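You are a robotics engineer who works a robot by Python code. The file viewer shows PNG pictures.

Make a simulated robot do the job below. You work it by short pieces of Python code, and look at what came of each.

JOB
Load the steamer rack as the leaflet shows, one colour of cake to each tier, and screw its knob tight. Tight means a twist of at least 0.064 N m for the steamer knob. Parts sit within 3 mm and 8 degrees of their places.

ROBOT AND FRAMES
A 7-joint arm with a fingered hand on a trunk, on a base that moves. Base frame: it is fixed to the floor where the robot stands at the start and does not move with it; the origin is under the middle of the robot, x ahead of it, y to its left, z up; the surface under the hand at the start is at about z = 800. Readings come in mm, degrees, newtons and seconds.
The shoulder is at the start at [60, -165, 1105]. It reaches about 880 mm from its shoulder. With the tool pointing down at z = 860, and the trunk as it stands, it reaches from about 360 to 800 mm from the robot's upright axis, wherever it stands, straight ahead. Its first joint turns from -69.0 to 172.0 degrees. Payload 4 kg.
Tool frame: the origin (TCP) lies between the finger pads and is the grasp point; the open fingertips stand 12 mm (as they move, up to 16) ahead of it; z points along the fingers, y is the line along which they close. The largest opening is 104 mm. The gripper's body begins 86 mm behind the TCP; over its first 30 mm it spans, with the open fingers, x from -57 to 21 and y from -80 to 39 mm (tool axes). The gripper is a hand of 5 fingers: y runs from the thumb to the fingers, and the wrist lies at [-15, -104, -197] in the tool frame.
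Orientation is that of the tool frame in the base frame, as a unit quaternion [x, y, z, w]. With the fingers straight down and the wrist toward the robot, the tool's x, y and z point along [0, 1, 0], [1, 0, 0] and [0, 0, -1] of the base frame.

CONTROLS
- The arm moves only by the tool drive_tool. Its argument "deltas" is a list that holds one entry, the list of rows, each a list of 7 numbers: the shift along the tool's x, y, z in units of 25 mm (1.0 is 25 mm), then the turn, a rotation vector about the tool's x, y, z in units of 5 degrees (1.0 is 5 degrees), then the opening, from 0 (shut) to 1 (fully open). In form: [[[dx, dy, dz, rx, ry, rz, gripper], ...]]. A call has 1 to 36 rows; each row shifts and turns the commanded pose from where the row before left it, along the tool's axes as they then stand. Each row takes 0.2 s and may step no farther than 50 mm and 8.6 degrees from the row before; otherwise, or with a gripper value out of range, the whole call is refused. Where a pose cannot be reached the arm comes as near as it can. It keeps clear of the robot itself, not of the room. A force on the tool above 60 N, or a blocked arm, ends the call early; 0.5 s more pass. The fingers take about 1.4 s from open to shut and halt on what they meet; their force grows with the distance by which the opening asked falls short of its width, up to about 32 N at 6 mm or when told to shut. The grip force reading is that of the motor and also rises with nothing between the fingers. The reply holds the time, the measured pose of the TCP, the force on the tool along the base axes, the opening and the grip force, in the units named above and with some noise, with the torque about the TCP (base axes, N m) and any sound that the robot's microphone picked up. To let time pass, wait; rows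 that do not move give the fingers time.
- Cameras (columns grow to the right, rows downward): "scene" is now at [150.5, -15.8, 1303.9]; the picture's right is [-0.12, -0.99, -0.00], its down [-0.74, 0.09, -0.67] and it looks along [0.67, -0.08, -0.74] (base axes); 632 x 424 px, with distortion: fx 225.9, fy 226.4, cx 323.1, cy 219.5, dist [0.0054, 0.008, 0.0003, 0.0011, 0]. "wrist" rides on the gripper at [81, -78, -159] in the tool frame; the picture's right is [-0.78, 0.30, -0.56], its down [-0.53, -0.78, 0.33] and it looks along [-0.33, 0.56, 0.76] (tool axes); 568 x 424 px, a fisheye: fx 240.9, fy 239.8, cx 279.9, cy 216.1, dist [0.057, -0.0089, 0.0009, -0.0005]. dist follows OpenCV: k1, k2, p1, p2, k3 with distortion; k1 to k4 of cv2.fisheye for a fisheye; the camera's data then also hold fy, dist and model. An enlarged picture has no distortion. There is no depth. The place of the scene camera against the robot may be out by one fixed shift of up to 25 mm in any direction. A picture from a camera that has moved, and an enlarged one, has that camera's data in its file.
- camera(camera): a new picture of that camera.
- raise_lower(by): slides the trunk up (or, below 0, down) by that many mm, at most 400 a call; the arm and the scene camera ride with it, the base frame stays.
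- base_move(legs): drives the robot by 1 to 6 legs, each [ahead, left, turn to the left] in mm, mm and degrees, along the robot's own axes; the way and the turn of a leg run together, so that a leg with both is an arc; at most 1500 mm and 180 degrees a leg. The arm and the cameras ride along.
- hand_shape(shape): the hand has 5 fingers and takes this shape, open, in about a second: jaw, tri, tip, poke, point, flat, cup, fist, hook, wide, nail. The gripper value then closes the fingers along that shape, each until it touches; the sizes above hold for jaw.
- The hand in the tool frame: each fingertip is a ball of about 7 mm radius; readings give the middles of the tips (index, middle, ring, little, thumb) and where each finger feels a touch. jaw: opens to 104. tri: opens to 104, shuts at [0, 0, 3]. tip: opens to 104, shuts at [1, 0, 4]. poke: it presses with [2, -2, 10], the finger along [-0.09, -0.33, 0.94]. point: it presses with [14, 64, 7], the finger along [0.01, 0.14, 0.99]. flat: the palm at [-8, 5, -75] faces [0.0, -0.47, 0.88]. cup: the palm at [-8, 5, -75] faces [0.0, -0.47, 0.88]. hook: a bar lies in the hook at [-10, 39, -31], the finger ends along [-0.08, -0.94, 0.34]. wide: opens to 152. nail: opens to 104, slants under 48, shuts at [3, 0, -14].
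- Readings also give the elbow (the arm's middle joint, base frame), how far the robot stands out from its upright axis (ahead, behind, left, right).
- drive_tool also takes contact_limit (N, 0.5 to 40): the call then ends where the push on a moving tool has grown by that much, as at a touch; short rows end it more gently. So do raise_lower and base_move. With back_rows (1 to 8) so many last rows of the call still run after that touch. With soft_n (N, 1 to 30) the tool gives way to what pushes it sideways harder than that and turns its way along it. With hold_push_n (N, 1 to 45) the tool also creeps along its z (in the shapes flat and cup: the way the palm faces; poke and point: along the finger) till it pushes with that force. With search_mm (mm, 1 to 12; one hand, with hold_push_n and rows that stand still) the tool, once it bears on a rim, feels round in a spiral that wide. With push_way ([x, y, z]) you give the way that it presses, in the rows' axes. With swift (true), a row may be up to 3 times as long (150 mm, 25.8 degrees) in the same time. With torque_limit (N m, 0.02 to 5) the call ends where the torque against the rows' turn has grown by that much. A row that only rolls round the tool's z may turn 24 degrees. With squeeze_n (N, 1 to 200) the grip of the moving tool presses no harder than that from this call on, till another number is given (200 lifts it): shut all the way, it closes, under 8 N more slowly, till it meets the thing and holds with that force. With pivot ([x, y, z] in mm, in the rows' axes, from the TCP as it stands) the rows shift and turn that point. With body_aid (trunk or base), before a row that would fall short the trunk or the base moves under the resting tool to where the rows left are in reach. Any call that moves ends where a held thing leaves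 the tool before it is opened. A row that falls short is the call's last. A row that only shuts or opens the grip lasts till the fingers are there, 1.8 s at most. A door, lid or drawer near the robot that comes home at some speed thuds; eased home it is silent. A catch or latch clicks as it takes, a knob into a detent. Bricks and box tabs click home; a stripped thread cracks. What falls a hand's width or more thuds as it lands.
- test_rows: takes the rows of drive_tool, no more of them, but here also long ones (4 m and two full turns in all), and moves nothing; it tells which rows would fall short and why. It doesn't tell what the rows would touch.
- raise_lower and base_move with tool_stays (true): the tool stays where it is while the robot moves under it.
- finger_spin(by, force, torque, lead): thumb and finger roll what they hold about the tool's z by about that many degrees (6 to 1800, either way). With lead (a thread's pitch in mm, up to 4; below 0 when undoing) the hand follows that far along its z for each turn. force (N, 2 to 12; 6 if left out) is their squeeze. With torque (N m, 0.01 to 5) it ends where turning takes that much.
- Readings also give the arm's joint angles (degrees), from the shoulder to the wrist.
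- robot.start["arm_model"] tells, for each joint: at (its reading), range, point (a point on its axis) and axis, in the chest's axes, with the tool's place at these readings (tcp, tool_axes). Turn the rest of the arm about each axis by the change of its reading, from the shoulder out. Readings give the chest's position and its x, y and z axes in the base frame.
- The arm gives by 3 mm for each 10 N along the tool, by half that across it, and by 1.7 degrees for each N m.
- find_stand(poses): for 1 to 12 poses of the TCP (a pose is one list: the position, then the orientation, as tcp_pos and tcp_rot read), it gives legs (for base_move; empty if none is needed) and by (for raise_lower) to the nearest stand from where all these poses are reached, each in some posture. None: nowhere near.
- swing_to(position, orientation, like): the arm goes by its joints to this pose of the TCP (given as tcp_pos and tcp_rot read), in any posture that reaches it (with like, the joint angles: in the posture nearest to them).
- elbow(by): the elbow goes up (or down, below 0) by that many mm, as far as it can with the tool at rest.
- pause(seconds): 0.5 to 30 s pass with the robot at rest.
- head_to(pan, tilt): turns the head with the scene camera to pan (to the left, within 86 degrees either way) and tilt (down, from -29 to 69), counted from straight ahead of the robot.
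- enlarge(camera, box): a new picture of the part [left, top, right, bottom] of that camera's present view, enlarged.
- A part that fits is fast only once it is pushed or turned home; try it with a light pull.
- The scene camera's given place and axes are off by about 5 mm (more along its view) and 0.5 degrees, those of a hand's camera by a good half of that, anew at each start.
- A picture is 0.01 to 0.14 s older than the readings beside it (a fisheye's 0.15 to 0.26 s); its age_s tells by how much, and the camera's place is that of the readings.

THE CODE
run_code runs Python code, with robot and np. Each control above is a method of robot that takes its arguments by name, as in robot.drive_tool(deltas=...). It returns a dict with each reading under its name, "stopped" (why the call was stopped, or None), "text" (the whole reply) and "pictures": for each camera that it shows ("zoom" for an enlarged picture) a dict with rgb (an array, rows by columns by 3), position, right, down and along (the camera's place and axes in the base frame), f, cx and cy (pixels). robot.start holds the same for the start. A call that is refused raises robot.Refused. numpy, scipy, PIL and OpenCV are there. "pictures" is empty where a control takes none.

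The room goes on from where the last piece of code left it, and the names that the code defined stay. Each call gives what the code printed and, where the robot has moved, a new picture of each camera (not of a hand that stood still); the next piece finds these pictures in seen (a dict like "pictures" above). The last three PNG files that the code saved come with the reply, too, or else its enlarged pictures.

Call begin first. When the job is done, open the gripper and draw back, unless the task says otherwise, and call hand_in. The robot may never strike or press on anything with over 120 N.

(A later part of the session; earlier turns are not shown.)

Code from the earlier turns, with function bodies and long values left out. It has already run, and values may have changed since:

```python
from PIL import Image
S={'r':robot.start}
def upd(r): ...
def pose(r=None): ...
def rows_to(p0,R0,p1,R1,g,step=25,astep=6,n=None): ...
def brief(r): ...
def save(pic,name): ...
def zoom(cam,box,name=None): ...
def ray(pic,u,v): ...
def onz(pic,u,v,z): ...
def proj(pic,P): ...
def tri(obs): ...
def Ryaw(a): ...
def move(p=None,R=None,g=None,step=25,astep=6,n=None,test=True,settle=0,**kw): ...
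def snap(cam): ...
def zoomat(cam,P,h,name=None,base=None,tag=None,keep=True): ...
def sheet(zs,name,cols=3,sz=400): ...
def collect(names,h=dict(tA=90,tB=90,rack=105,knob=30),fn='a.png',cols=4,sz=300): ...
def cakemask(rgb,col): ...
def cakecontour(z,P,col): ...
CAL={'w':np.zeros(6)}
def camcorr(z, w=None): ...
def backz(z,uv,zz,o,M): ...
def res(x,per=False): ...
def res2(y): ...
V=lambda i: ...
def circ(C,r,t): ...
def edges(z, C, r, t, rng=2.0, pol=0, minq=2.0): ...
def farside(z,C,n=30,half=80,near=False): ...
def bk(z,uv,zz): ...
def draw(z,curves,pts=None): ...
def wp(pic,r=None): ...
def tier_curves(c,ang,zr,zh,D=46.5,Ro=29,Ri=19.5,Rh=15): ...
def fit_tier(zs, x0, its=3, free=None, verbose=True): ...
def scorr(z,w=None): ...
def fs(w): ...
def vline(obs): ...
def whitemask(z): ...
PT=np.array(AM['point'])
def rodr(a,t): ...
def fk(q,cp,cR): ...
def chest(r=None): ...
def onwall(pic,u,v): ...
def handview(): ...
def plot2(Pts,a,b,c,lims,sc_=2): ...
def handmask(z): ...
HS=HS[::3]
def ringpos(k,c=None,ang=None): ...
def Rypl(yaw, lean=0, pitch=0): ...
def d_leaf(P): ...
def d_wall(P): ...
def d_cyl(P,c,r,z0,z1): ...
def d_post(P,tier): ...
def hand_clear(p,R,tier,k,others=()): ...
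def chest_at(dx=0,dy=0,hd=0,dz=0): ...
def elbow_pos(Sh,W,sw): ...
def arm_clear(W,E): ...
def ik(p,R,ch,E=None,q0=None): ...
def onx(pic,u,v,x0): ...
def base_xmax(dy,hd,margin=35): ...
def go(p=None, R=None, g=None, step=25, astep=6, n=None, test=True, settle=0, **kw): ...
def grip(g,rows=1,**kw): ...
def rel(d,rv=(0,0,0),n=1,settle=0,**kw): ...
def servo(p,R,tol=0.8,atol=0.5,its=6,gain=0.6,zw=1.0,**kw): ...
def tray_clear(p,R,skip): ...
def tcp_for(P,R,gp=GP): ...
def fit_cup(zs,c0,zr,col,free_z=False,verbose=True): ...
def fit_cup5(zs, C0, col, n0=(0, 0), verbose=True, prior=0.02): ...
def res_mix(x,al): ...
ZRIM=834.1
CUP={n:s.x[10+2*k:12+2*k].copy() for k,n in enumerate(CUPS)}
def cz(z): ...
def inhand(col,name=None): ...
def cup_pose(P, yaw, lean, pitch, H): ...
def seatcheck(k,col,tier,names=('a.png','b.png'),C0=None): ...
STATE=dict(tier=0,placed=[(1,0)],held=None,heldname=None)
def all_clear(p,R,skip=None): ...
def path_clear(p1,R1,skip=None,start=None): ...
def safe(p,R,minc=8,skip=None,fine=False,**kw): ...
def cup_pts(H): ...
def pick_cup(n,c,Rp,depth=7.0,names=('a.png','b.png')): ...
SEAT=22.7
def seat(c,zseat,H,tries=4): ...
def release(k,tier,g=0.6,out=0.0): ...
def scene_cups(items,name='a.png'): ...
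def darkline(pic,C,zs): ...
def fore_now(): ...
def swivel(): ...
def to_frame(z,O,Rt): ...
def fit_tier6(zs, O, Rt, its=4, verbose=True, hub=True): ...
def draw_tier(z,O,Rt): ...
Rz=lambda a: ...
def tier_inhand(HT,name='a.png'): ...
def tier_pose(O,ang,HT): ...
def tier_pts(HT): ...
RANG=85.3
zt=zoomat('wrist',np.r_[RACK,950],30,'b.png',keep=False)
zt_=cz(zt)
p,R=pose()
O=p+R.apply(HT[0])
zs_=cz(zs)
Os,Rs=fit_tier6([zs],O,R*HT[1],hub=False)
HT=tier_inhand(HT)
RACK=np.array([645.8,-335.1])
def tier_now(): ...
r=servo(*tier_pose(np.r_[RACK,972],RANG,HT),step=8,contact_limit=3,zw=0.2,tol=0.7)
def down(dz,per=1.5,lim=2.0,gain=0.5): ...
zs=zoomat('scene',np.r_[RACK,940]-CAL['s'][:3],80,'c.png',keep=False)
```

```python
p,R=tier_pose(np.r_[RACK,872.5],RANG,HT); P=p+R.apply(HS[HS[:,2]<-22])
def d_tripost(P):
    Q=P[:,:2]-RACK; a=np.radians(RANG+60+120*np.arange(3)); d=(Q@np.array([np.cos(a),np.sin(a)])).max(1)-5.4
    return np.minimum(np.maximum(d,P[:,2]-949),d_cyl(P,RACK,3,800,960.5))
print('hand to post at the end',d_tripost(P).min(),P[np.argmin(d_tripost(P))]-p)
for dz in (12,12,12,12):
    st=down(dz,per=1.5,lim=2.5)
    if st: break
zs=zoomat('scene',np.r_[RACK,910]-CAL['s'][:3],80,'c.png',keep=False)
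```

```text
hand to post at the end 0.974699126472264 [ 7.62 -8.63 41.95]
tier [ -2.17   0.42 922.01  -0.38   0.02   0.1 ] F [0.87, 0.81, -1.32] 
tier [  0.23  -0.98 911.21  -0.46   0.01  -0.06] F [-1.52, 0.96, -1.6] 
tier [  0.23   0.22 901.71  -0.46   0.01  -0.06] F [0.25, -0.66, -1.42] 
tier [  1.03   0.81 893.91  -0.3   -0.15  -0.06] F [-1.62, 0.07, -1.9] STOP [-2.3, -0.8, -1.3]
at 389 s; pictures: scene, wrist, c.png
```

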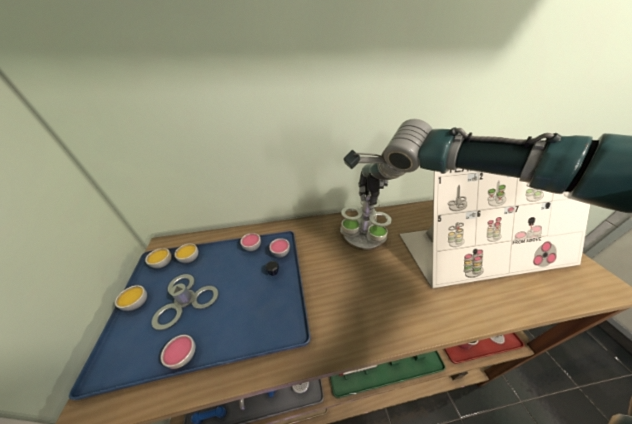

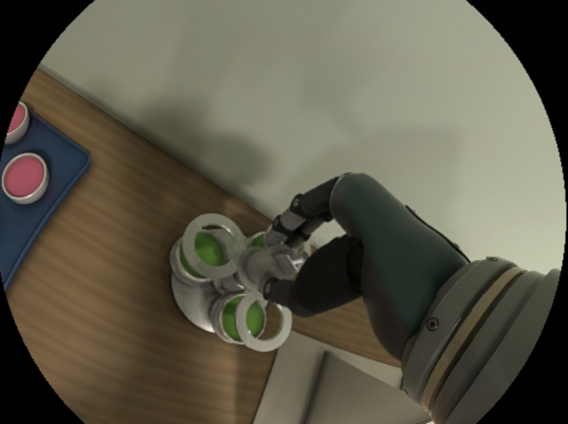

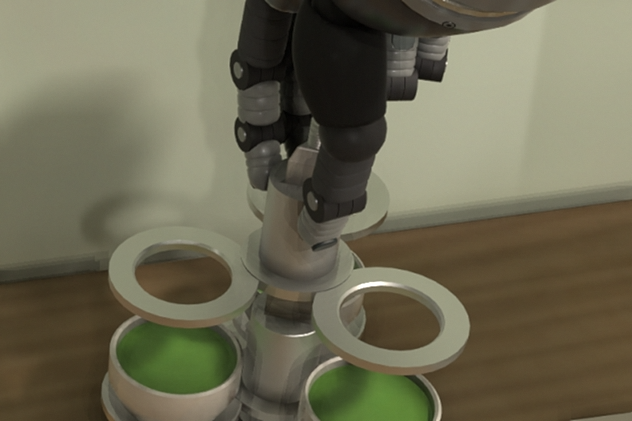

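```python
def down2(dz,lim=2.5,per=1.3):
    f=np.array(S['r']['mean force'][:2]); sh=np.clip(f*0.45,-1,1)
    r=rel([sh[0],sh[1],-dz],n=int(np.ceil(dz/per)),contact_limit=lim); st=r['stopped']; f=r['ft_force']
    r=upd(robot.pause(seconds=0.8)); print('tier',tier_now(),'F',r['mean force'],'STOP %s'%f if st else ''); return st
for i in range(7):
    zl_=tier_now()[2]-871
    st=down2(min(7,max(zl_,2.5)))
    if S['r']['mean force'][2]>-0.5 or tier_now()[2]<870: break
zs=zoomat('scene',np.r_[RACK,890]-CAL['s'][:3],80,'c.png',keep=False)
print(S['r'].get('touch'))
```

```text
tier [  1.03  -0.09 887.01  -0.46  -0.15  -0.06] F [0.07, -0.35, -1.4] 
tier [ -0.37  -1.49 880.51  -0.38  -0.15  -0.06] F [-1.89, 1.5, -2.24] STOP [-2.3, 1.9, -1.7]
tier [ -0.22   0.67 872.61  -0.46  -0.06   0.02] F [0.05, -1.02, -1.6] 
tier [ -0.92   0.67 870.11  -0.46  -0.06   0.02] F [-0.31, -1.62, -1.28] 
tier [ -1.42   0.57 869.71  -0.46  -0.06   0.02] F [-0.16, -0.07, 0.3] STOP [-0.9, -0.8, 0.6]
[[6.8, 11.0, 3.9], [-7.1, 13.8, 3.7], None, None, [0.0, -15.5, 2.4]]
at 399 s; pictures: scene, wrist, c.png
```

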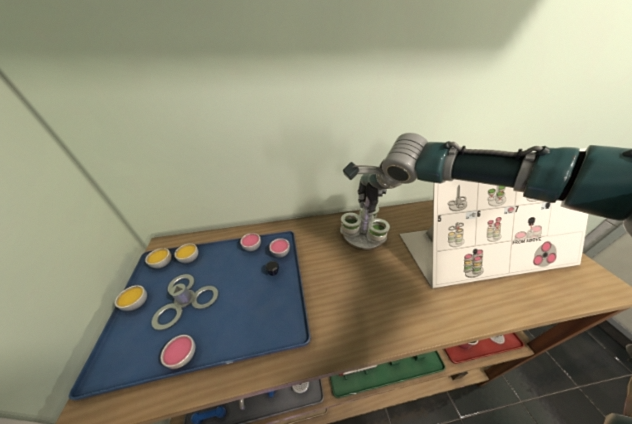

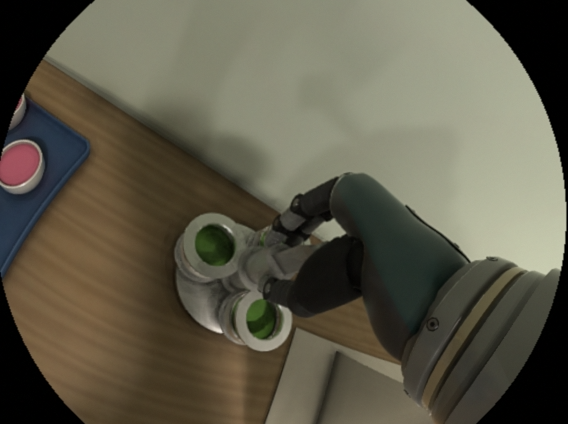

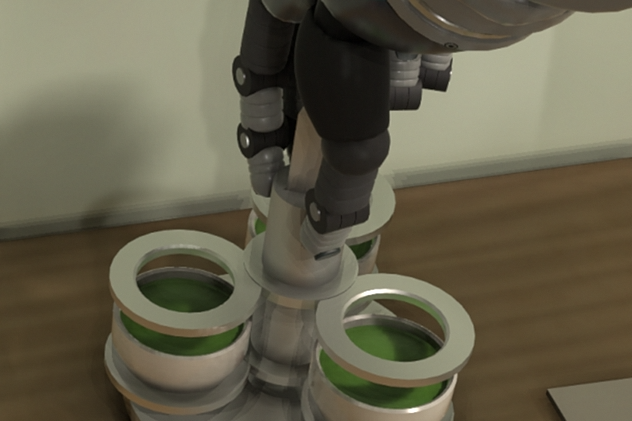

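```python
r=grip(0.45,2); print(brief(r),r.get('touch'))
STATE['held']=None; STATE['tier']=1
r=rel([0,0,80],n=12,contact_limit=3); print(brief(r))
assert not r['stopped']
safe([625,-350,1030],Rypl(-30)); upd(robot.pause(seconds=0.5))
z=zoomat('wrist',np.r_[RACK,880],90,keep=False)
O,Rt=fit_tier6([z],np.r_[RACK,871.5],Rz(RANG)); Image.fromarray(draw_tier(z,O,Rt)).save('a.png')
zs=zoomat('scene',np.r_[RACK,890]-CAL['s'][:3],80,'c.png',keep=False)
O2,Rt2=fit_tier6([zs],O,Rt)
```

```text
t 401.1 pos [ 644.3 -332.8  903.5] F [-0.1  0.6 -0.1] T [ 0.02  0.   -0.02] w 45.9 gf 0.1 stop None None
t 404.8 pos [ 646.  -334.5  985.1] F [-0.1 -0.4  0.3] T [ 0.    0.   -0.03] w 45.9 gf 0.2 stop None
clear (40.3, 'post') t 406.3 pos [ 625.5 -350.7 1029.1] F [-0.6  0.4 -0.5] T [ 0.    0.   -0.02] w 46.3 gf 0.1 stop None  q [127.4, 57.2, -118.8, 97.8, 75.4, -76.1, 68.9] E [254.4, -479.4, 1216.0]
tier [ 645.16 -334.77  869.72] tilt [-0.14  0.67] ang 85.01 n 250 med 0.15
tier [ 644.66 -334.31  870.89] tilt [-0.06  0.02] ang 85.17 n 190 med 0.17
at 407 s; pictures: scene, wrist, a.png, c.png
```

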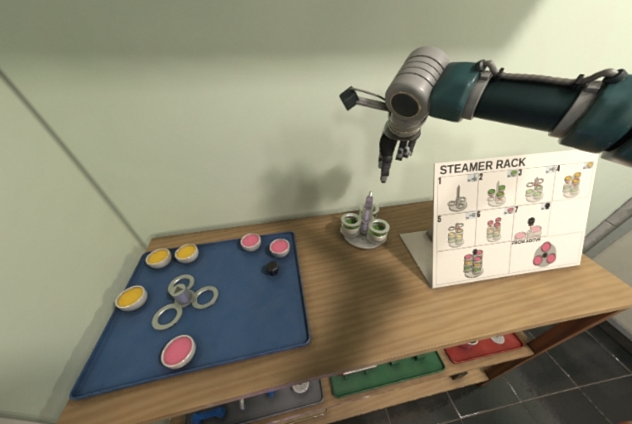

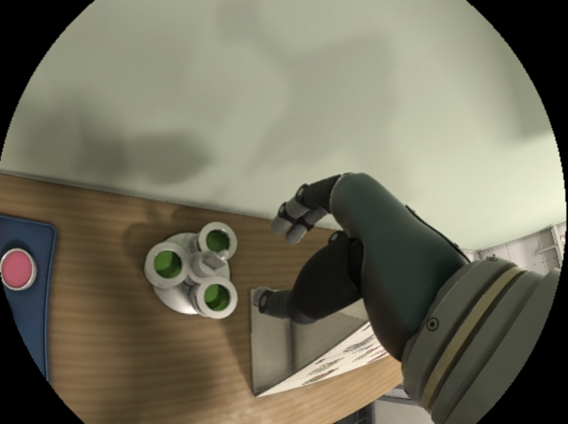

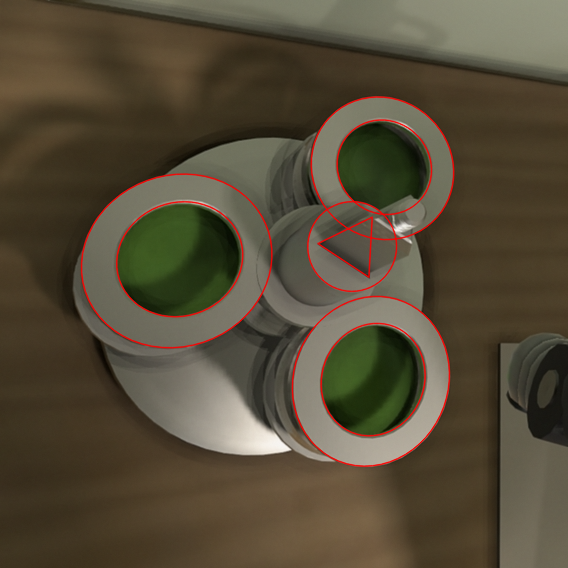

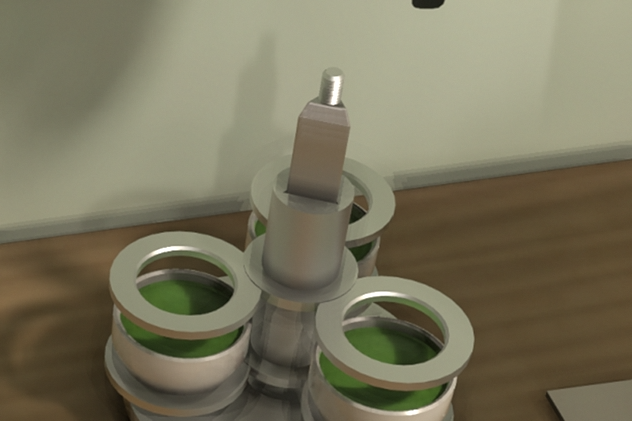

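```python
PITCH=42.1; ZRING=828.4; RACK=np.array([645.3,-334.8]); RANG=85.15
def hover_cup(n,yaw,lean,pitch,via=None,g=0.64):
    Rp=Rypl(yaw,lean,pitch); print('pick clearance',tray_clear(np.r_[CUP[n],ZRIM-3.5],Rp,n))
    for v in via or []: safe(*v,g=g)
    safe(tcp_for(np.r_[CUP[n],905],Rp),Rp,g=g)
    safe(tcp_for(np.r_[CUP[n],864],Rp),Rp,fine=True,tol=1.5,its=3,step=12)
    z=zoomat('wrist',np.r_[CUP[n],830],45,'b.png',keep=False); x=fit_cup([z],CUP[n],ZRIM,n[0]); print(CUP[n])
    assert np.linalg.norm(x[:2]-CUP[n])<4
    return 0.65*x[:2]+0.35*CUP[n],Rp
c,Rp=hover_cup('y3',14,22,0,via=[([590,-150,1020],Rypl(0,8))])
H=pick_cup('y3',c,Rp)
```

```text
pick clearance (24, 'y2')
clear (58.1, 'leaf') t 409.1 pos [ 590.7 -150.2 1018.5] F [-0.1 -0.6  0. ] T [ 0.02  0.03 -0.01] w 67.9 gf 0.1 stop None  q [125.5, 39.7, -114.2, 109.3, 77.5, -72.8, 68.1] E [315.6, -407.1, 1252.9]
clear (33.1, 'wall') t 412.7 pos [684.  172.8 909.6] F [ 0.4 -0.2  0.1] T [-0.04  0.   -0.02] w 67.9 gf 0.1 stop None  q [93.2, -19.7, -99.3, 44.6, 57.2, -76.8, 49.0] E [405.1, -70.4, 1126.6]
clear (26.4, 'y3') t 418.1 pos [682.5 171.3 867.8] F [1.  0.3 0.1] T [ 0.   -0.03  0.01] w 67.9 gf 0.2 stop None (array([-0.35,  0.02,  0.55]), 0.3, 3) q [88.2, -19.1, -96.3, 45.1, 50.5, -77.0, 49.5] E [406.2, -74.5, 1087.7]
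cup [682.57 170.77 834.1 ] med 0.19
[683.46 170.08]
t 419.2 pos [682.7 171.1 847.7] F [-0.3 -0.2  0.9] T [0.01 0.   0.  ] w 67.9 gf 0.1 stop None
t 427.7 pos [681.1 172.7 830.5] F [-0.5 -0.4  0.2] T [-0.02 -0.01  0.02] w 68.3 gf 0.0 stop None (array([-1.17,  0.98,  0.15]), 0.59, 6)
cup [682.13 170.66 834.1 ] med 0.19
t 429.4 pos [681.1 172.7 830.3] F [ 0.5 -1.   0.2] T [ 0.01 -0.01 -0.05] w 46.8 gf 5.9 stop None [[9.1, 28.0, 3.7], [-8.8, 29.4, 4.2], [-25.4, -7.4, -60.8], [-35.2, -7.0, -67.2], [-0.7, -34.4, 3.1]] [[6.7, 23.8, 4.8], [-6.8, 24.0, 4.2], None, None, [-0.1, -29.5, 3.1]]
t 431.0 pos [681.  172.3 859.7] F [ 0.4 -0.5 -1.2] T [ 0.04  0.01 -0.02] w 46.6 gf 5.8 stop None
t 431.7 pos [681.9 170.6 890.5] F [-0.4 -0.3 -0.7] T [ 0.01 -0.02  0.01] w 46.6 gf 6.2 stop None
cup5 [680.82 167.75 893.82   0.36   0.61] med 0.07
in hand [-3.38 -1.97 -2.3 ] [-0.38  0.01 -0.93]
[[6.9, 22.8, 5.2], [-7.7, 24.5, 4.5], None, None, [-0.1, -29.0, 3.4]] [0.0, -0.17, -0.8]
at 432 s; pictures: scene, wrist, a.png, b.png
```

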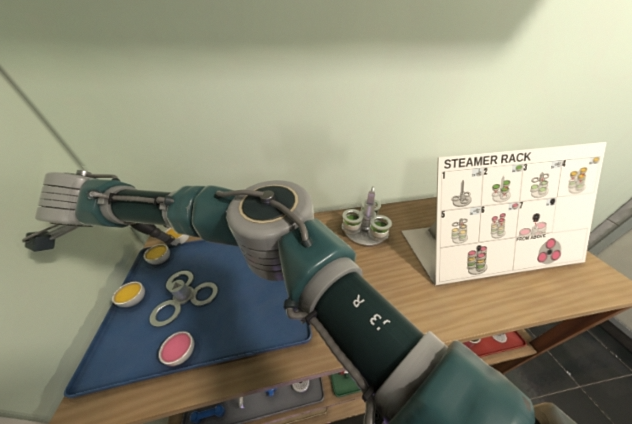

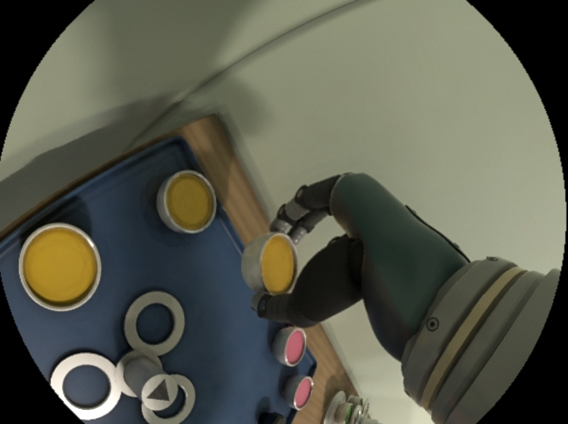

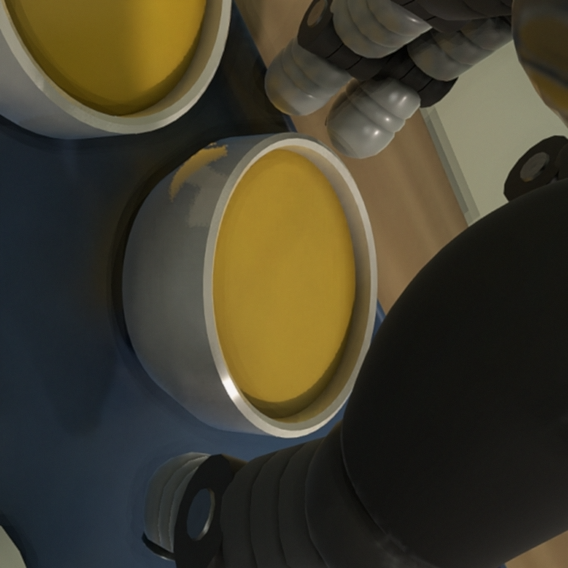

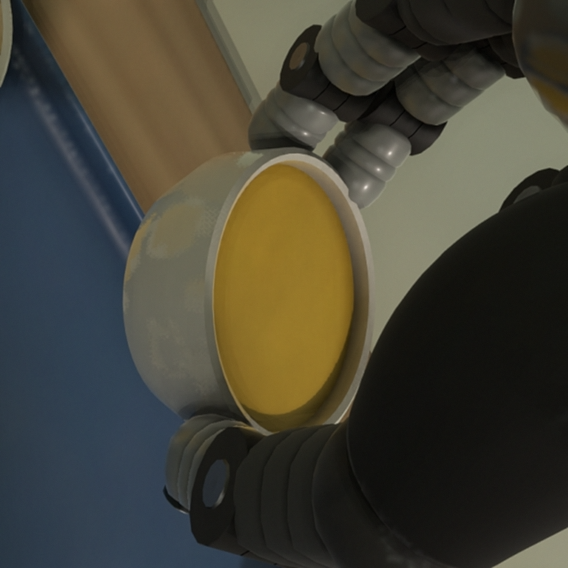

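```python
def approach(k,tier,yaw,lean,pitch,H,col,out=(80,25),up=(70,28)):
    c=ringpos(k); rad=(c-RACK)/46; zs_=ZRING+PITCH*tier+SEAT
    p,R=cup_pose(np.r_[c,zs_],yaw,lean,pitch,H); print('final',hand_clear(p,R,tier,k,[o for o,t in STATE['placed'] if t==tier]))
    safe(*cup_pose(np.r_[c+rad*out[0],zs_+up[0]],yaw,lean,pitch,H))
    safe(*cup_pose(np.r_[c+rad*out[1],zs_+up[1]],yaw,lean,pitch,H),step=12,contact_limit=4,minc=5)
    z=zoomat('wrist',np.r_[RACK,zs_-15],85,keep=False)
    safe(*cup_pose(np.r_[c+rad*0.7,zs_+14],yaw,lean,pitch,H),minc=2,fine=True,step=5,contact_limit=3,zw=0.3,its=4)
    p,R=pose(); return seatcheck(k,col,tier,C0=p+R.apply(H[0]))
safe(*cup_pose([650,50,940],16,22,0,H))
x,y=approach(0,1,16,22,0,H,'y')
```

```text
clear (40.4, 'wall') t 433.9 pos [649.8  53.2 938.2] F [ 0.5  0.3 -0.6] T [ 0.01 -0.02 -0.02] w 46.7 gf 5.7 stop None  q [94.4, 6.8, -90.9, 83.0, 51.5, -87.1, 53.5] E [427.5, -223.0, 1125.1]
final {'post': 15.2, 'wall': 53.1, 'leaf': 138.8, 'wwall': 181.4, 'wleaf': 130.0}
clear (51.1, 'wall') t 437.0 pos [ 660.  -207.6  956.8] F [-1.   0.1  0.4] T [0.   0.01 0.  ] w 46.4 gf 5.6 stop None  q [95.6, 45.1, -90.0, 101.3, 54.9, -76.5, 36.2] E [343.8, -429.2, 1128.1]
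clear (30.0, 'post') t 440.1 pos [ 653.9 -259.7  919.4] F [ 0.  -0.6 -0.6] T [ 0.03 -0.04  0.  ] w 46.4 gf 5.7 stop None  q [91.3, 52.5, -90.7, 103.0, 51.9, -70.9, 33.8] E [310.9, -460.5, 1106.2]
clear (5.0, 'post') t 444.5 pos [ 650.4 -286.3  904. ] F [-0.6 -0.2 -0.4] T [-0.01  0.02  0.03] w 46.4 gf 6.2 stop None (array([-0.15, -0.77,  0.18]), 0.22, 2) q [89.2, 56.1, -90.9, 103.5, 50.5, -67.5, 32.4] E [295.9, -473.5, 1100.8]
[ 644.58 -334.5    84.95  871.79   46.     29.1    19.3 ] n 86 med 0.17
cup5 [ 649.64 -289.31  906.98    0.64    0.02] med 0.09
cup - ring [ 1.01 -0.63 35.19]
at 445 s; pictures: scene, wrist, a.png, b.png
```

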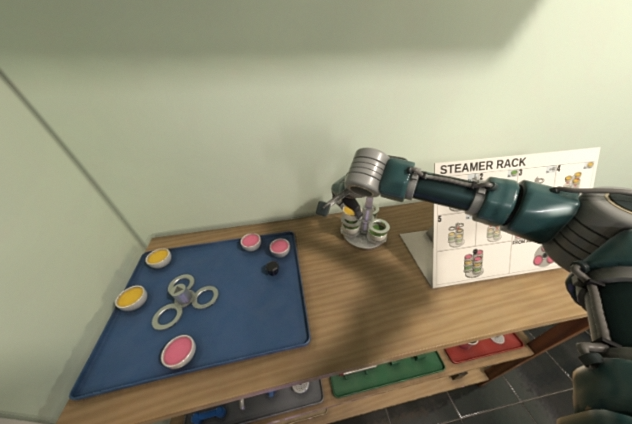

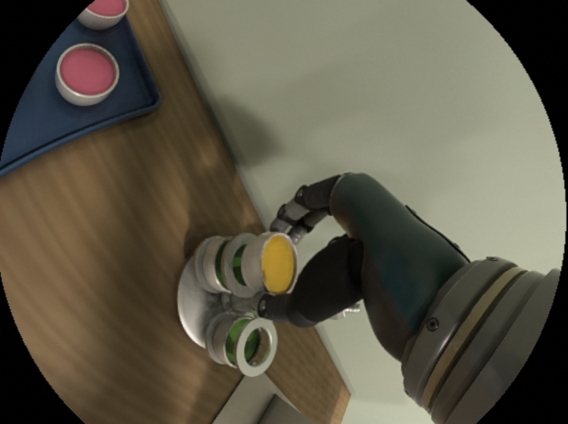

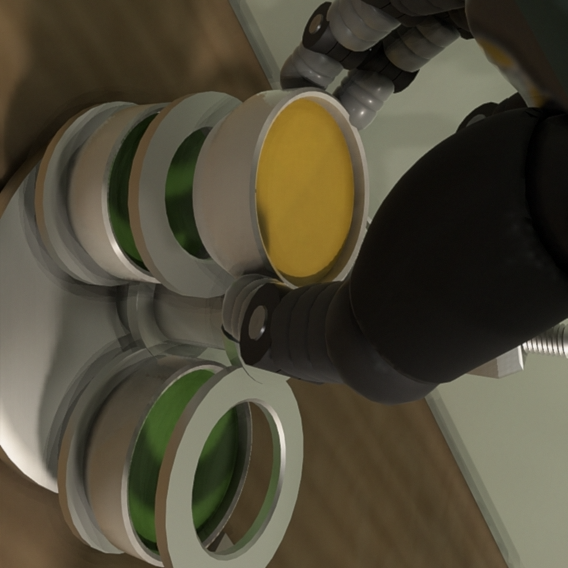

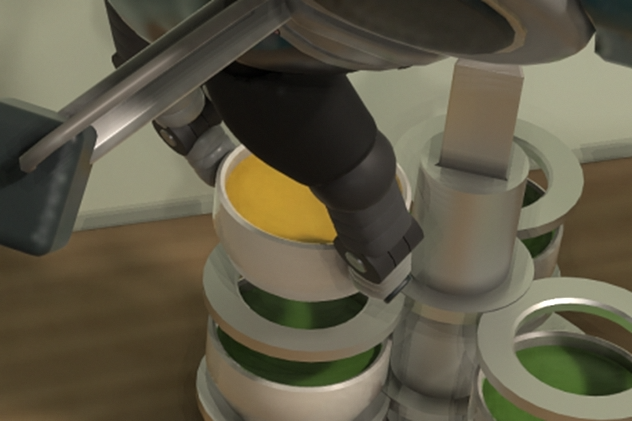

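```python
def finish(k,tier,H,col,off=(0,0),out=0.0,g=0.6):
    c=ringpos(k); zs_=ZRING+PITCH*tier+SEAT
    seat(c+off,zs_,H)
    p,R=pose(); rim=p+R.apply(H[0])
    z=zoomat('wrist',np.r_[(c+RACK)/2,zs_-8],75,'a.png',keep=False); y=fit_cup5([z],rim,col)
    if abs(rim[2]-zs_)>2.5 or np.hypot(*y[3:])>4: raise RuntimeError('check the seat')
    release(k,tier,g=g,out=out)
    upd(robot.pause(seconds=0.5))
    z=zoomat('wrist',np.r_[(c+RACK)/2,zs_-8],75,'b.png',keep=False); y=fit_cup5([z],np.r_[c,zs_],col,prior=0.1); print(c,zs_)
finish(0,1,H,'y',off=(-0.5,0.2),out=5)
p,R=pose(); safe(p+[0,30,35],R,minc=6)
```

```text
seat 0 rim-target [-0.7  -0.27  1.18] F [-0.37, -0.34, -0.12] touch
 seat 1 rim-target [-0.01  0.14  0.18] F [-0.41, -0.54, 0.63] touch
cup5 [ 648.62 -288.68  892.91   -0.18    1.17] med 0.07
t 453.7 pos [ 650.  -285.8  889.7] F [0.2 0.7 0.5] T [ 0.02  0.06 -0.03] w 63.3 gf 0.0 stop None None
t 455.1 pos [ 650.9 -280.3  913.6] F [ 0.6 -0.2 -0.3] T [0.03 0.03 0.  ] w 63.3 gf 0.1 stop None
cup5 [ 649.93 -288.24  893.35    0.28    0.89] med 0.09
[ 649.19 -288.96] 893.2
clear (18.5, 'cup01') t 456.4 pos [ 650.8 -250.1  947.7] F [0.4 0.6 0.1] T [ 0.01 -0.01 -0.02] w 63.3 gf 0.1 stop None  q [92.6, 51.8, -88.4, 104.0, 53.3, -74.2, 33.4] E [315.5, -454.8, 1115.9]
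at 456 s; pictures: scene, wrist, a.png, b.png
```

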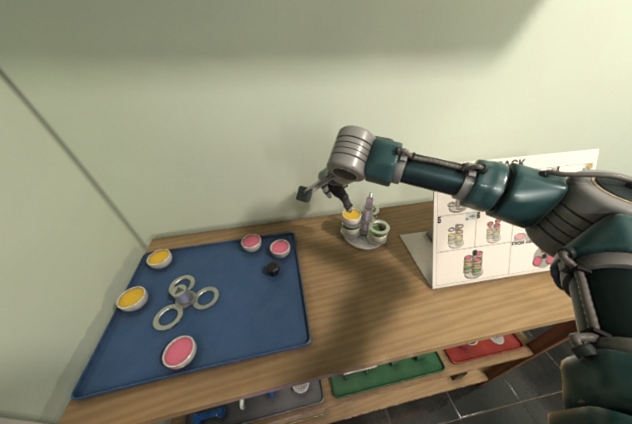

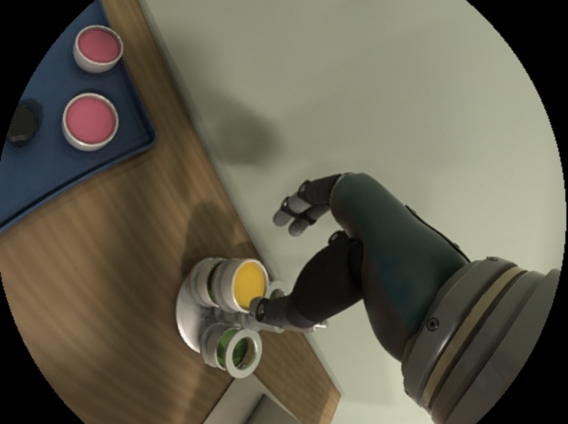

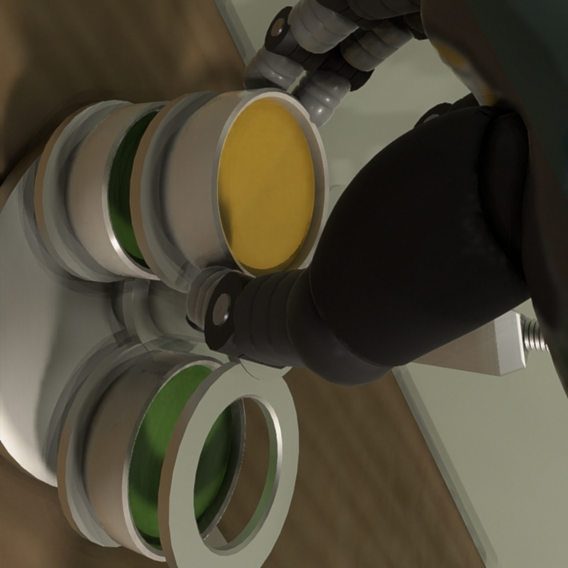

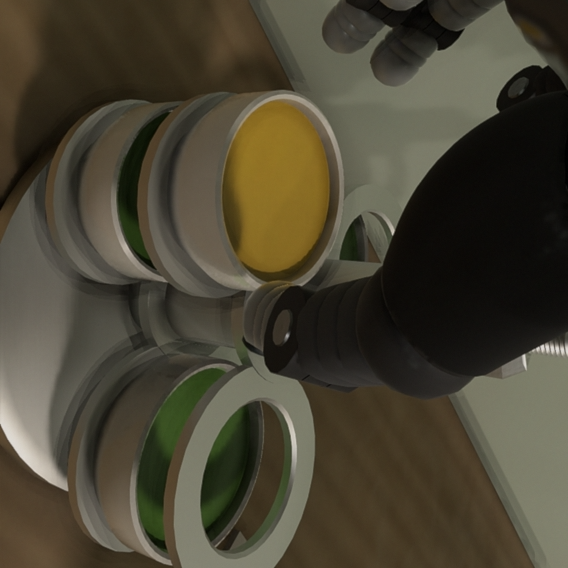

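```python
c,Rp=hover_cup('y1',30,-5,0,via=[([600,-80,960],Rypl(25,5)),([560,150,930],Rypl(30,-5))])
H=pick_cup('y1',c,Rp)
```

```text
pick clearance (27, 'wall')
clear (50.1, 'cup01') t 458.4 pos [598.9 -78.3 961.5] F [-0.6 -0.3 -1.3] T [0.   0.   0.02] w 67.3 gf 0.1 stop None  q [91.1, 39.7, -82.5, 107.8, 64.4, -73.6, 44.0] E [364.5, -406.1, 1119.5]
clear (75.9, 'B') t 461.5 pos [561.9 148.8 931.1] F [-0.2  0.4  0. ] T [-0.04  0.02  0.02] w 67.3 gf 0.2 stop None  q [87.1, 10.3, -82.6, 94.4, 60.0, -71.5, 57.9] E [426.7, -243.4, 1088.9]
clear (29.8, 'wall') t 463.2 pos [571.9 264.8 910.9] F [0.3 0.  0.4] T [ 0.   -0.03  0.  ] w 67.3 gf 0.1 stop None  q [86.5, -9.7, -85.2, 71.3, 58.0, -67.5, 56.5] E [420.7, -125.6, 1085.5]
clear (26.0, 'y1') t 467.4 pos [575.4 267.3 866.8] F [-0.1  0.6 -0.1] T [ 0.   -0.02  0.03] w 67.3 gf 0.0 stop None (array([ 0.69,  0.17, -0.69]), 0.46, 2) q [82.3, -10.3, -87.4, 69.4, 54.4, -64.6, 57.3] E [418.2, -122.4, 1060.3]
cup [574.25 267.18 834.1 ] med 0.05
[574.81 267.54]
t 468.6 pos [574.4 267.8 848.8] F [ 0.7 -0.1  0.1] T [-0.03  0.   -0.01] w 67.3 gf 0.1 stop None
t 477.5 pos [575.1 268.  831.6] F [-0.1 -0.2  0.9] T [0.03 0.01 0.01] w 67.3 gf 0.0 stop None (array([0.76, 1.11, 1.01]), 0.4, 6)
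cup [573.46 266.99 834.1 ] med 0.06
t 479.2 pos [575.1 268.  831.5] F [ 0.5 -0.7 -0.1] T [ 0.   -0.04  0.02] w 46.5 gf 6.4 stop None [[8.6, 29.1, 4.1], [-8.9, 28.3, 4.1], [-24.9, -6.3, -62.2], [-36.3, -7.5, -67.4], [0.7, -34.7, 3.2]] [[7.9, 24.1, 4.4], [-7.2, 23.9, 3.7], None, None, [-0.7, -28.5, 2.5]]
t 480.7 pos [574.1 267.8 861.7] F [ 0.3 -0.2 -1.2] T [0.   0.01 0.02] w 45.9 gf 5.9 stop None
t 481.6 pos [576.  268.9 891.5] F [-0.4  0.1 -1.3] T [ 0.02 -0.01  0.01] w 45.9 gf 6.0 stop None
cup5 [575.04 268.28 894.32   0.57   0.18] med 0.05
in hand [ 0.22 -1.13 -2.91] [ 0.09  0.01 -1.  ]
[[7.2, 24.4, 3.8], [-6.8, 23.1, 3.9], None, None, [0.2, -28.6, 3.0]] [-0.26, -0.45, -0.58]
at 482 s; pictures: scene, wrist, a.png, b.png
```

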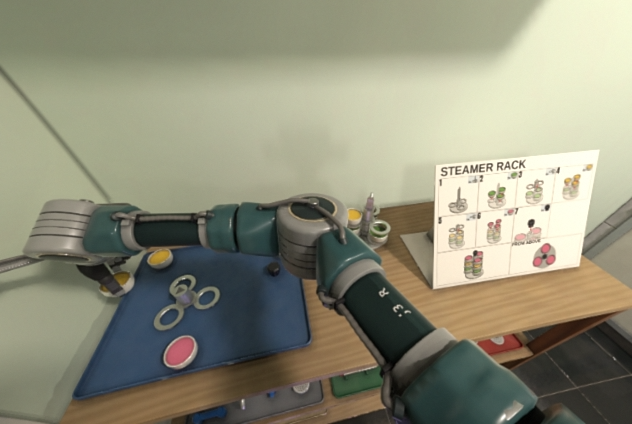

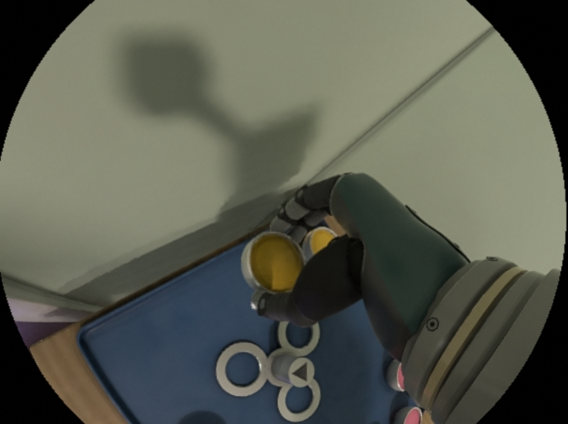

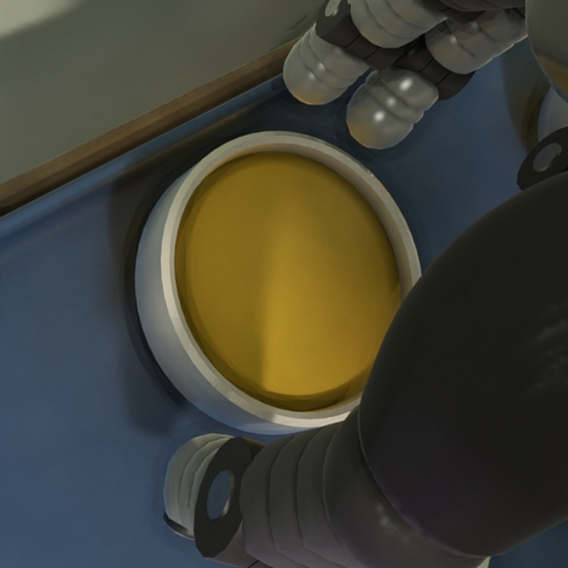

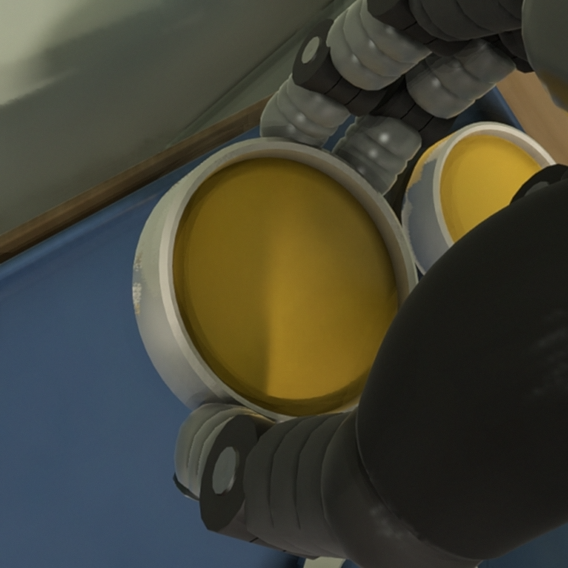

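```python
safe(*cup_pose([560,180,945],30,-5,0,H))
safe(*cup_pose([540,-120,960],-15,-5,0,H))
safe(*cup_pose([545,-280,960],-60,-5,0,H))
x,y=approach(1,1,-62,-5,0,H,'y',out=(30,12),up=(60,30))
```

```text
clear (35.6, 'wall') t 484.2 pos [557.8 179.8 941.3] F [ 0.3  0.1 -0.7] T [-0.02 -0.01  0.01] w 45.9 gf 6.0 stop None  q [87.6, 5.0, -82.6, 90.3, 58.7, -72.1, 59.2] E [429.8, -213.5, 1100.7]
clear (66.7, 'B') t 487.3 pos [ 543.2 -122.3  954.9] F [ 0.   1.  -0.8] T [ 0.    0.   -0.02] w 46.1 gf 5.9 stop None  q [88.3, 44.8, -79.2, 123.2, 55.9, -94.8, 90.5] E [342.4, -428.7, 1102.0]
clear (56.2, 'post') t 489.4 pos [ 547.4 -277.2  959.5] F [ 0.  -0.1 -0.2] T [0.03 0.03 0.  ] w 46.5 gf 6.5 stop None  q [84.3, 55.0, -78.4, 118.3, 53.2, -111.9, 114.5] E [302.6, -470.3, 1115.5]
final {'post': 24.7, 'wall': 115.8, 'leaf': 45.2, 'cup0': 36.5, 'wwall': 187.0, 'wleaf': 114.5}
clear (16.8, 'leaf') t 490.7 pos [ 574.2 -369.6  952.6] F [ 0.6  0.2 -0.7] T [-0.03 -0.01  0.  ] w 46.5 gf 5.8 stop None  q [87.1, 64.0, -81.4, 109.8, 52.7, -101.4, 103.1] E [257.2, -501.4, 1116.0]
clear (17.1, 'post') t 492.9 pos [ 592.6 -360.6  918.3] F [-0.2  0.  -0.6] T [0.   0.04 0.01] w 46.5 gf 5.7 stop None  q [85.4, 60.4, -85.2, 105.9, 50.1, -98.2, 105.8] E [272.1, -488.1, 1105.2]
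clear (5.1, 'post') t 498.9 pos [ 604.  -356.9  905.2] F [-1.  -0.1  0.7] T [-0.01  0.02 -0.04] w 46.7 gf 6.0 stop None (array([ 0.38, -1.24,  0.91]), 0.36, 4) q [84.0, 59.0, -85.4, 104.2, 48.7, -96.5, 106.2] E [281.9, -484.1, 1100.8]
[ 645.09 -336.86   85.17  870.81   46.     29.1    19.3 ] n 108 med 0.14
cup5 [ 603.23 -356.42  907.75   -1.43   -0.33] med 0.07
cup - ring [-0.22  0.   36.94]
at 499 s; pictures: scene, wrist, a.png, b.png
```

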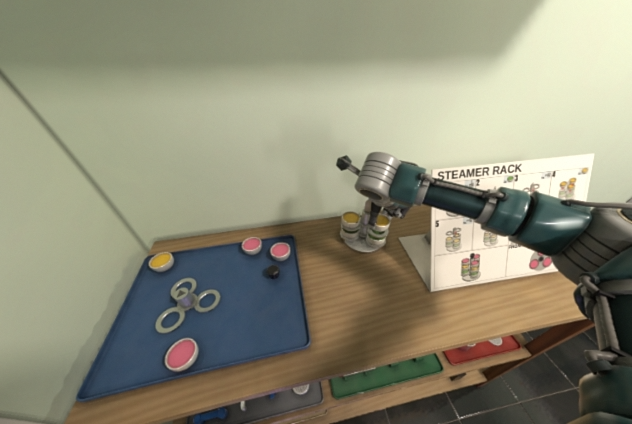

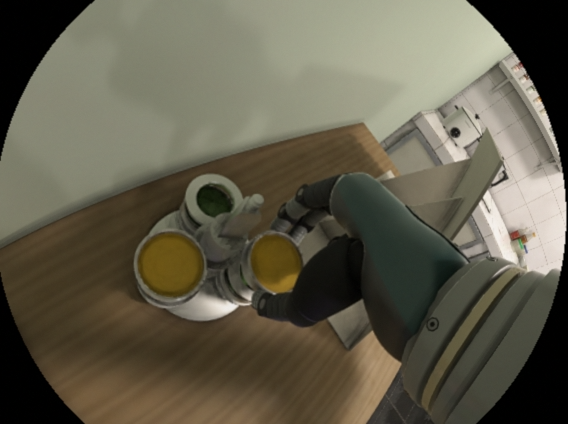

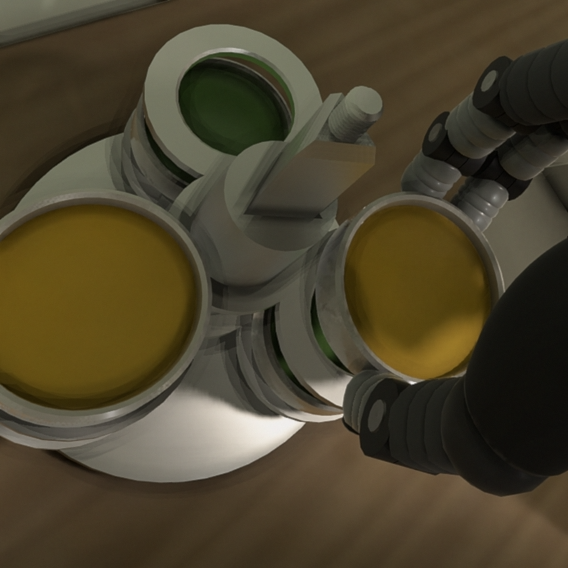

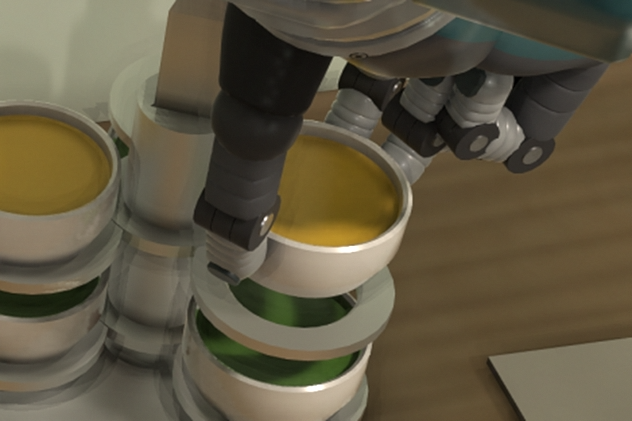

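```python
finish(1,1,H,'y',off=(-0.2,-1.5))
p,R=pose(); safe(p+[-25,0,55],R,minc=6)
for yaw,lean,pitch in [(60,-4,0),(66,-4,2),(72,-4,3)]:
    p=np.r_[ringpos(2),ZRING+PITCH+19.5]; R=Rypl(yaw,lean,pitch); W=p+R.apply([-15,-104,-197]); print(yaw,hand_clear(p,R,1,2,[0,1]))
    for dy in (-38,-120,-250):
        o=[]
        for dz in (50,100,150):
            ch=chest_at(33,dy,0,dz); Sh=ch[0]+ch[1]@PT[1]
            o.append((dz,round(np.linalg.norm(W-Sh)),[None if elbow_pos(Sh,W,sw) is None else round(arm_clear(W,elbow_pos(Sh,W,sw))) for sw in (55,80)]))
        print(dy,o)
```

```text
seat 0 rim-target [-1.05  1.66  0.31] F [0.34, 0.05, -0.13] touch
cup5 [ 602.09 -354.87  892.73    1.18    0.39] med 0.05
t 506.4 pos [ 602.4 -356.3  890.7] F [-0.7  0.8  0.5] T [0.01 0.01 0.01] w 61.8 gf 0.1 stop None None
t 507.8 pos [ 604.4 -355.4  913. ] F [0.4 0.  0.4] T [ 0.01 -0.02  0.  ] w 61.8 gf 0.0 stop None
cup5 [ 602.14 -355.78  893.15    1.      1.53] med 0.08
[ 603.66 -354.35] 893.2
clear (20.1, 'cup11') t 509.2 pos [ 577.3 -356.   969.8] F [ 0.   0.4 -0.3] T [ 0.02  0.02 -0.04] w 61.8 gf 0.0 stop None  q [89.8, 61.6, -80.0, 109.1, 54.2, -105.2, 102.8] E [269.3, -492.1, 1112.9]
60 {'post': 23.5, 'wall': 14.2, 'leaf': 7.3, 'cup0': 23.3, 'cup1': 37.8, 'wwall': 45.0, 'wleaf': 28.9}
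-38 [(50, 625, [-1, -12]), (100, 633, [3, -7]), (150, 644, [5, -1])]
-120 [(50, 595, [4, -10]), (100, 603, [8, -5]), (150, 615, [11, 1])]
-250 [(50, 570, [10, -7]), (100, 578, [13, -1]), (150, 590, [17, 4])]
66 {'post': 23.6, 'wall': 13.3, 'leaf': 6.9, 'cup0': 18.7, 'cup1': 41.6, 'wwall': 31.1, 'wleaf': 43.1}
-38 [(50, 636, [3, -6]), (100, 643, [7, 0]), (150, 654, [10, 5])]
-120 [(50, 607, [9, -4]), (100, 615, [14, 2]), (150, 626, [18, 7])]
-250 [(50, 583, [16, 2]), (100, 591, [21, 7]), (150, 602, [25, 11])]
72 {'post': 23.4, 'wall': 13.7, 'leaf': 11.0, 'cup0': 13.9, 'cup1': 45.5, 'wwall': 19.5, 'wleaf': 54.7}
-38 [(50, 645, [8, 1]), (100, 652, [11, 6]), (150, 663, [None, None])]
-120 [(50, 617, [14, 3]), (100, 625, [18, 8]), (150, 636, [22, 13])]
-250 [(50, 594, [21, 8]), (100, 602, [26, 13]), (150, 613, [29, 18])]
at 509 s; pictures: scene, wrist, a.png, b.png
```

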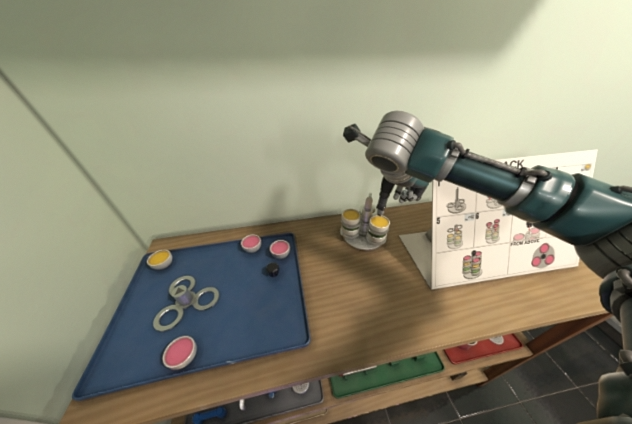

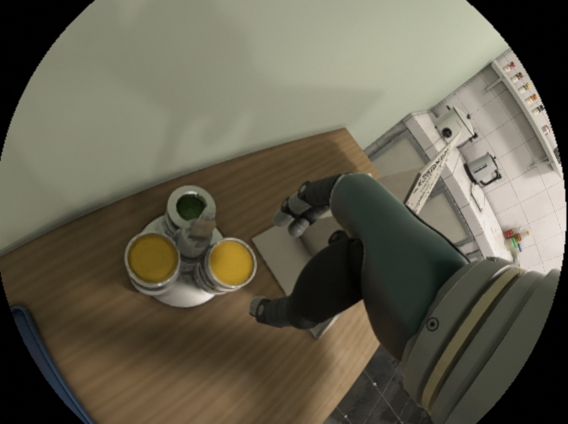

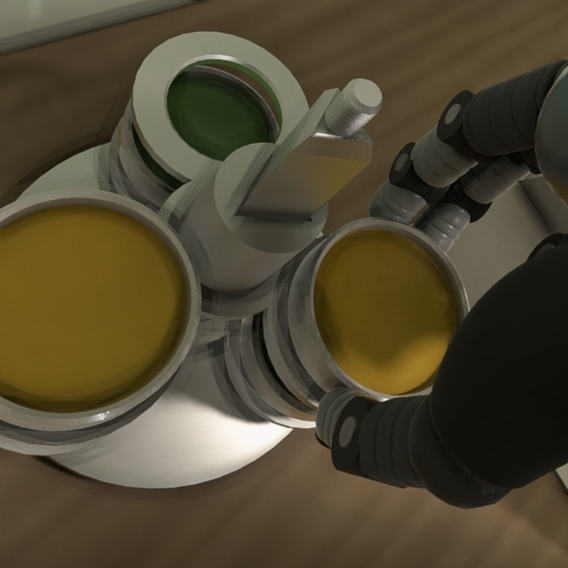

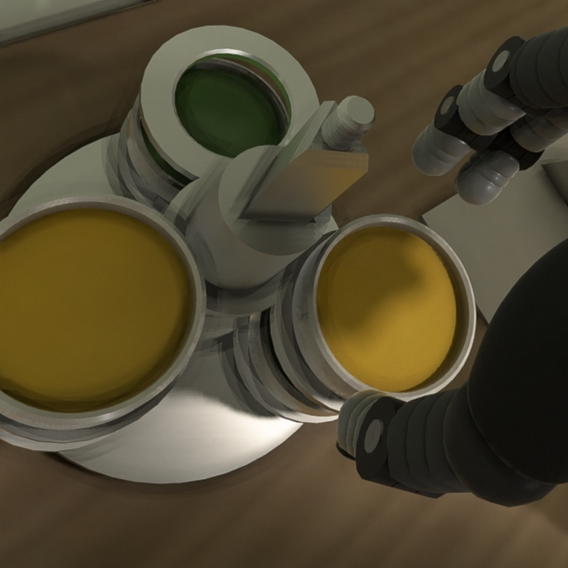

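```python
safe([540,-260,990],Rypl(-45,-4))
c,Rp=hover_cup('y2',25,-4,4,via=[([560,-80,970],Rypl(10,-4,4)),([620,150,930],Rypl(25,-4,4))])
H=pick_cup('y2',c,Rp)
```

```text
clear (35.5, 'leaf') t 510.7 pos [ 540.8 -257.9  988.5] F [-0.2 -0.2  1. ] T [ 0.01 -0.02 -0.01] w 62.2 gf 0.2 stop None  q [89.8, 56.6, -76.5, 120.8, 58.9, -107.9, 101.1] E [293.1, -476.2, 1117.9]
pick clearance (44, 'wall')
clear (77.4, 'post') t 513.2 pos [561.6 -81.5 970. ] F [ 0.  -0.2  0.4] T [-0.01 -0.01 -0.02] w 65.5 gf 0.0 stop None  q [84.8, 41.0, -73.9, 113.4, 64.4, -84.0, 61.2] E [359.2, -416.0, 1100.4]
clear (79.4, 'B') t 515.8 pos [620.7 153.1 929.6] F [ 0.  -0.1  0.9] T [0.02 0.02 0.  ] w 65.5 gf 0.1 stop None  q [84.9, 3.7, -78.7, 76.8, 60.7, -73.9, 49.3] E [430.1, -205.3, 1082.2]
clear (43.8, 'wall') t 517.9 pos [683.7 235.8 908. ] F [ 0.  -0.5  0.1] T [ 0.01 -0.01 -0.01] w 65.5 gf 0.0 stop None  q [88.8, -18.7, -84.8, 36.0, 70.4, -62.2, 33.7] E [407.9, -76.8, 1098.6]
clear (24.8, 'y2') t 520.8 pos [685.5 238.4 868.4] F [-0.3  0.3  0.4] T [0.02 0.02 0.04] w 65.5 gf 0.0 stop None (array([-0.06,  0.15,  0.9 ]), 0.22, 1) q [84.7, -19.4, -85.5, 34.0, 68.2, -58.5, 33.2] E [405.1, -73.7, 1078.5]
cup [684.95 238.95 834.1 ] med 0.04
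[685.5  238.49]
t 522.1 pos [686.3 236.3 849.4] F [-1.   0.8  0.6] T [ 0.   -0.02  0.  ] w 65.5 gf 0.1 stop None
t 530.8 pos [684.2 239.4 830.5] F [-1.1 -0.7  1.5] T [ 0.05 -0.01  0.02] w 65.9 gf 0.0 stop None (array([-1.  ,  0.86, -0.1 ]), 0.22, 6)
cup [684.54 239.07 834.1 ] med 0.09
t 532.8 pos [684.4 239.2 830.1] F [-0.2 -0.2  0. ] T [-0.04  0.01  0.  ] w 48.2 gf 5.7 stop None [[9.5, 30.9, 3.4], [-9.1, 31.2, 3.6], [-25.5, -7.1, -62.6], [-36.1, -6.5, -68.4], [0.0, -33.1, 3.1]] [[7.0, 25.4, 3.6], [-6.9, 25.8, 4.4], None, None, [-0.4, -26.9, 2.0]]
t 534.3 pos [684.6 238.9 859.8] F [-0.3  0.4 -0.4] T [-0.03  0.    0.01] w 48.0 gf 5.8 stop None
t 535.0 pos [684.7 239.7 891.3] F [-0.5  0.6 -0.7] T [ 0.01 -0.01 -0.01] w 48.0 gf 6.1 stop None
cup5 [685.22 239.05 895.22   0.94  -0.39] med 0.03
in hand [ 0.02 -0.23 -4.42] [ 0.06 -0.06 -1.  ]
[[6.9, 25.2, 4.6], [-6.2, 26.0, 4.3], None, None, [-0.7, -27.0, 1.6]] [0.16, -0.05, -0.76]
at 536 s; pictures: scene, wrist, a.png, b.png
```

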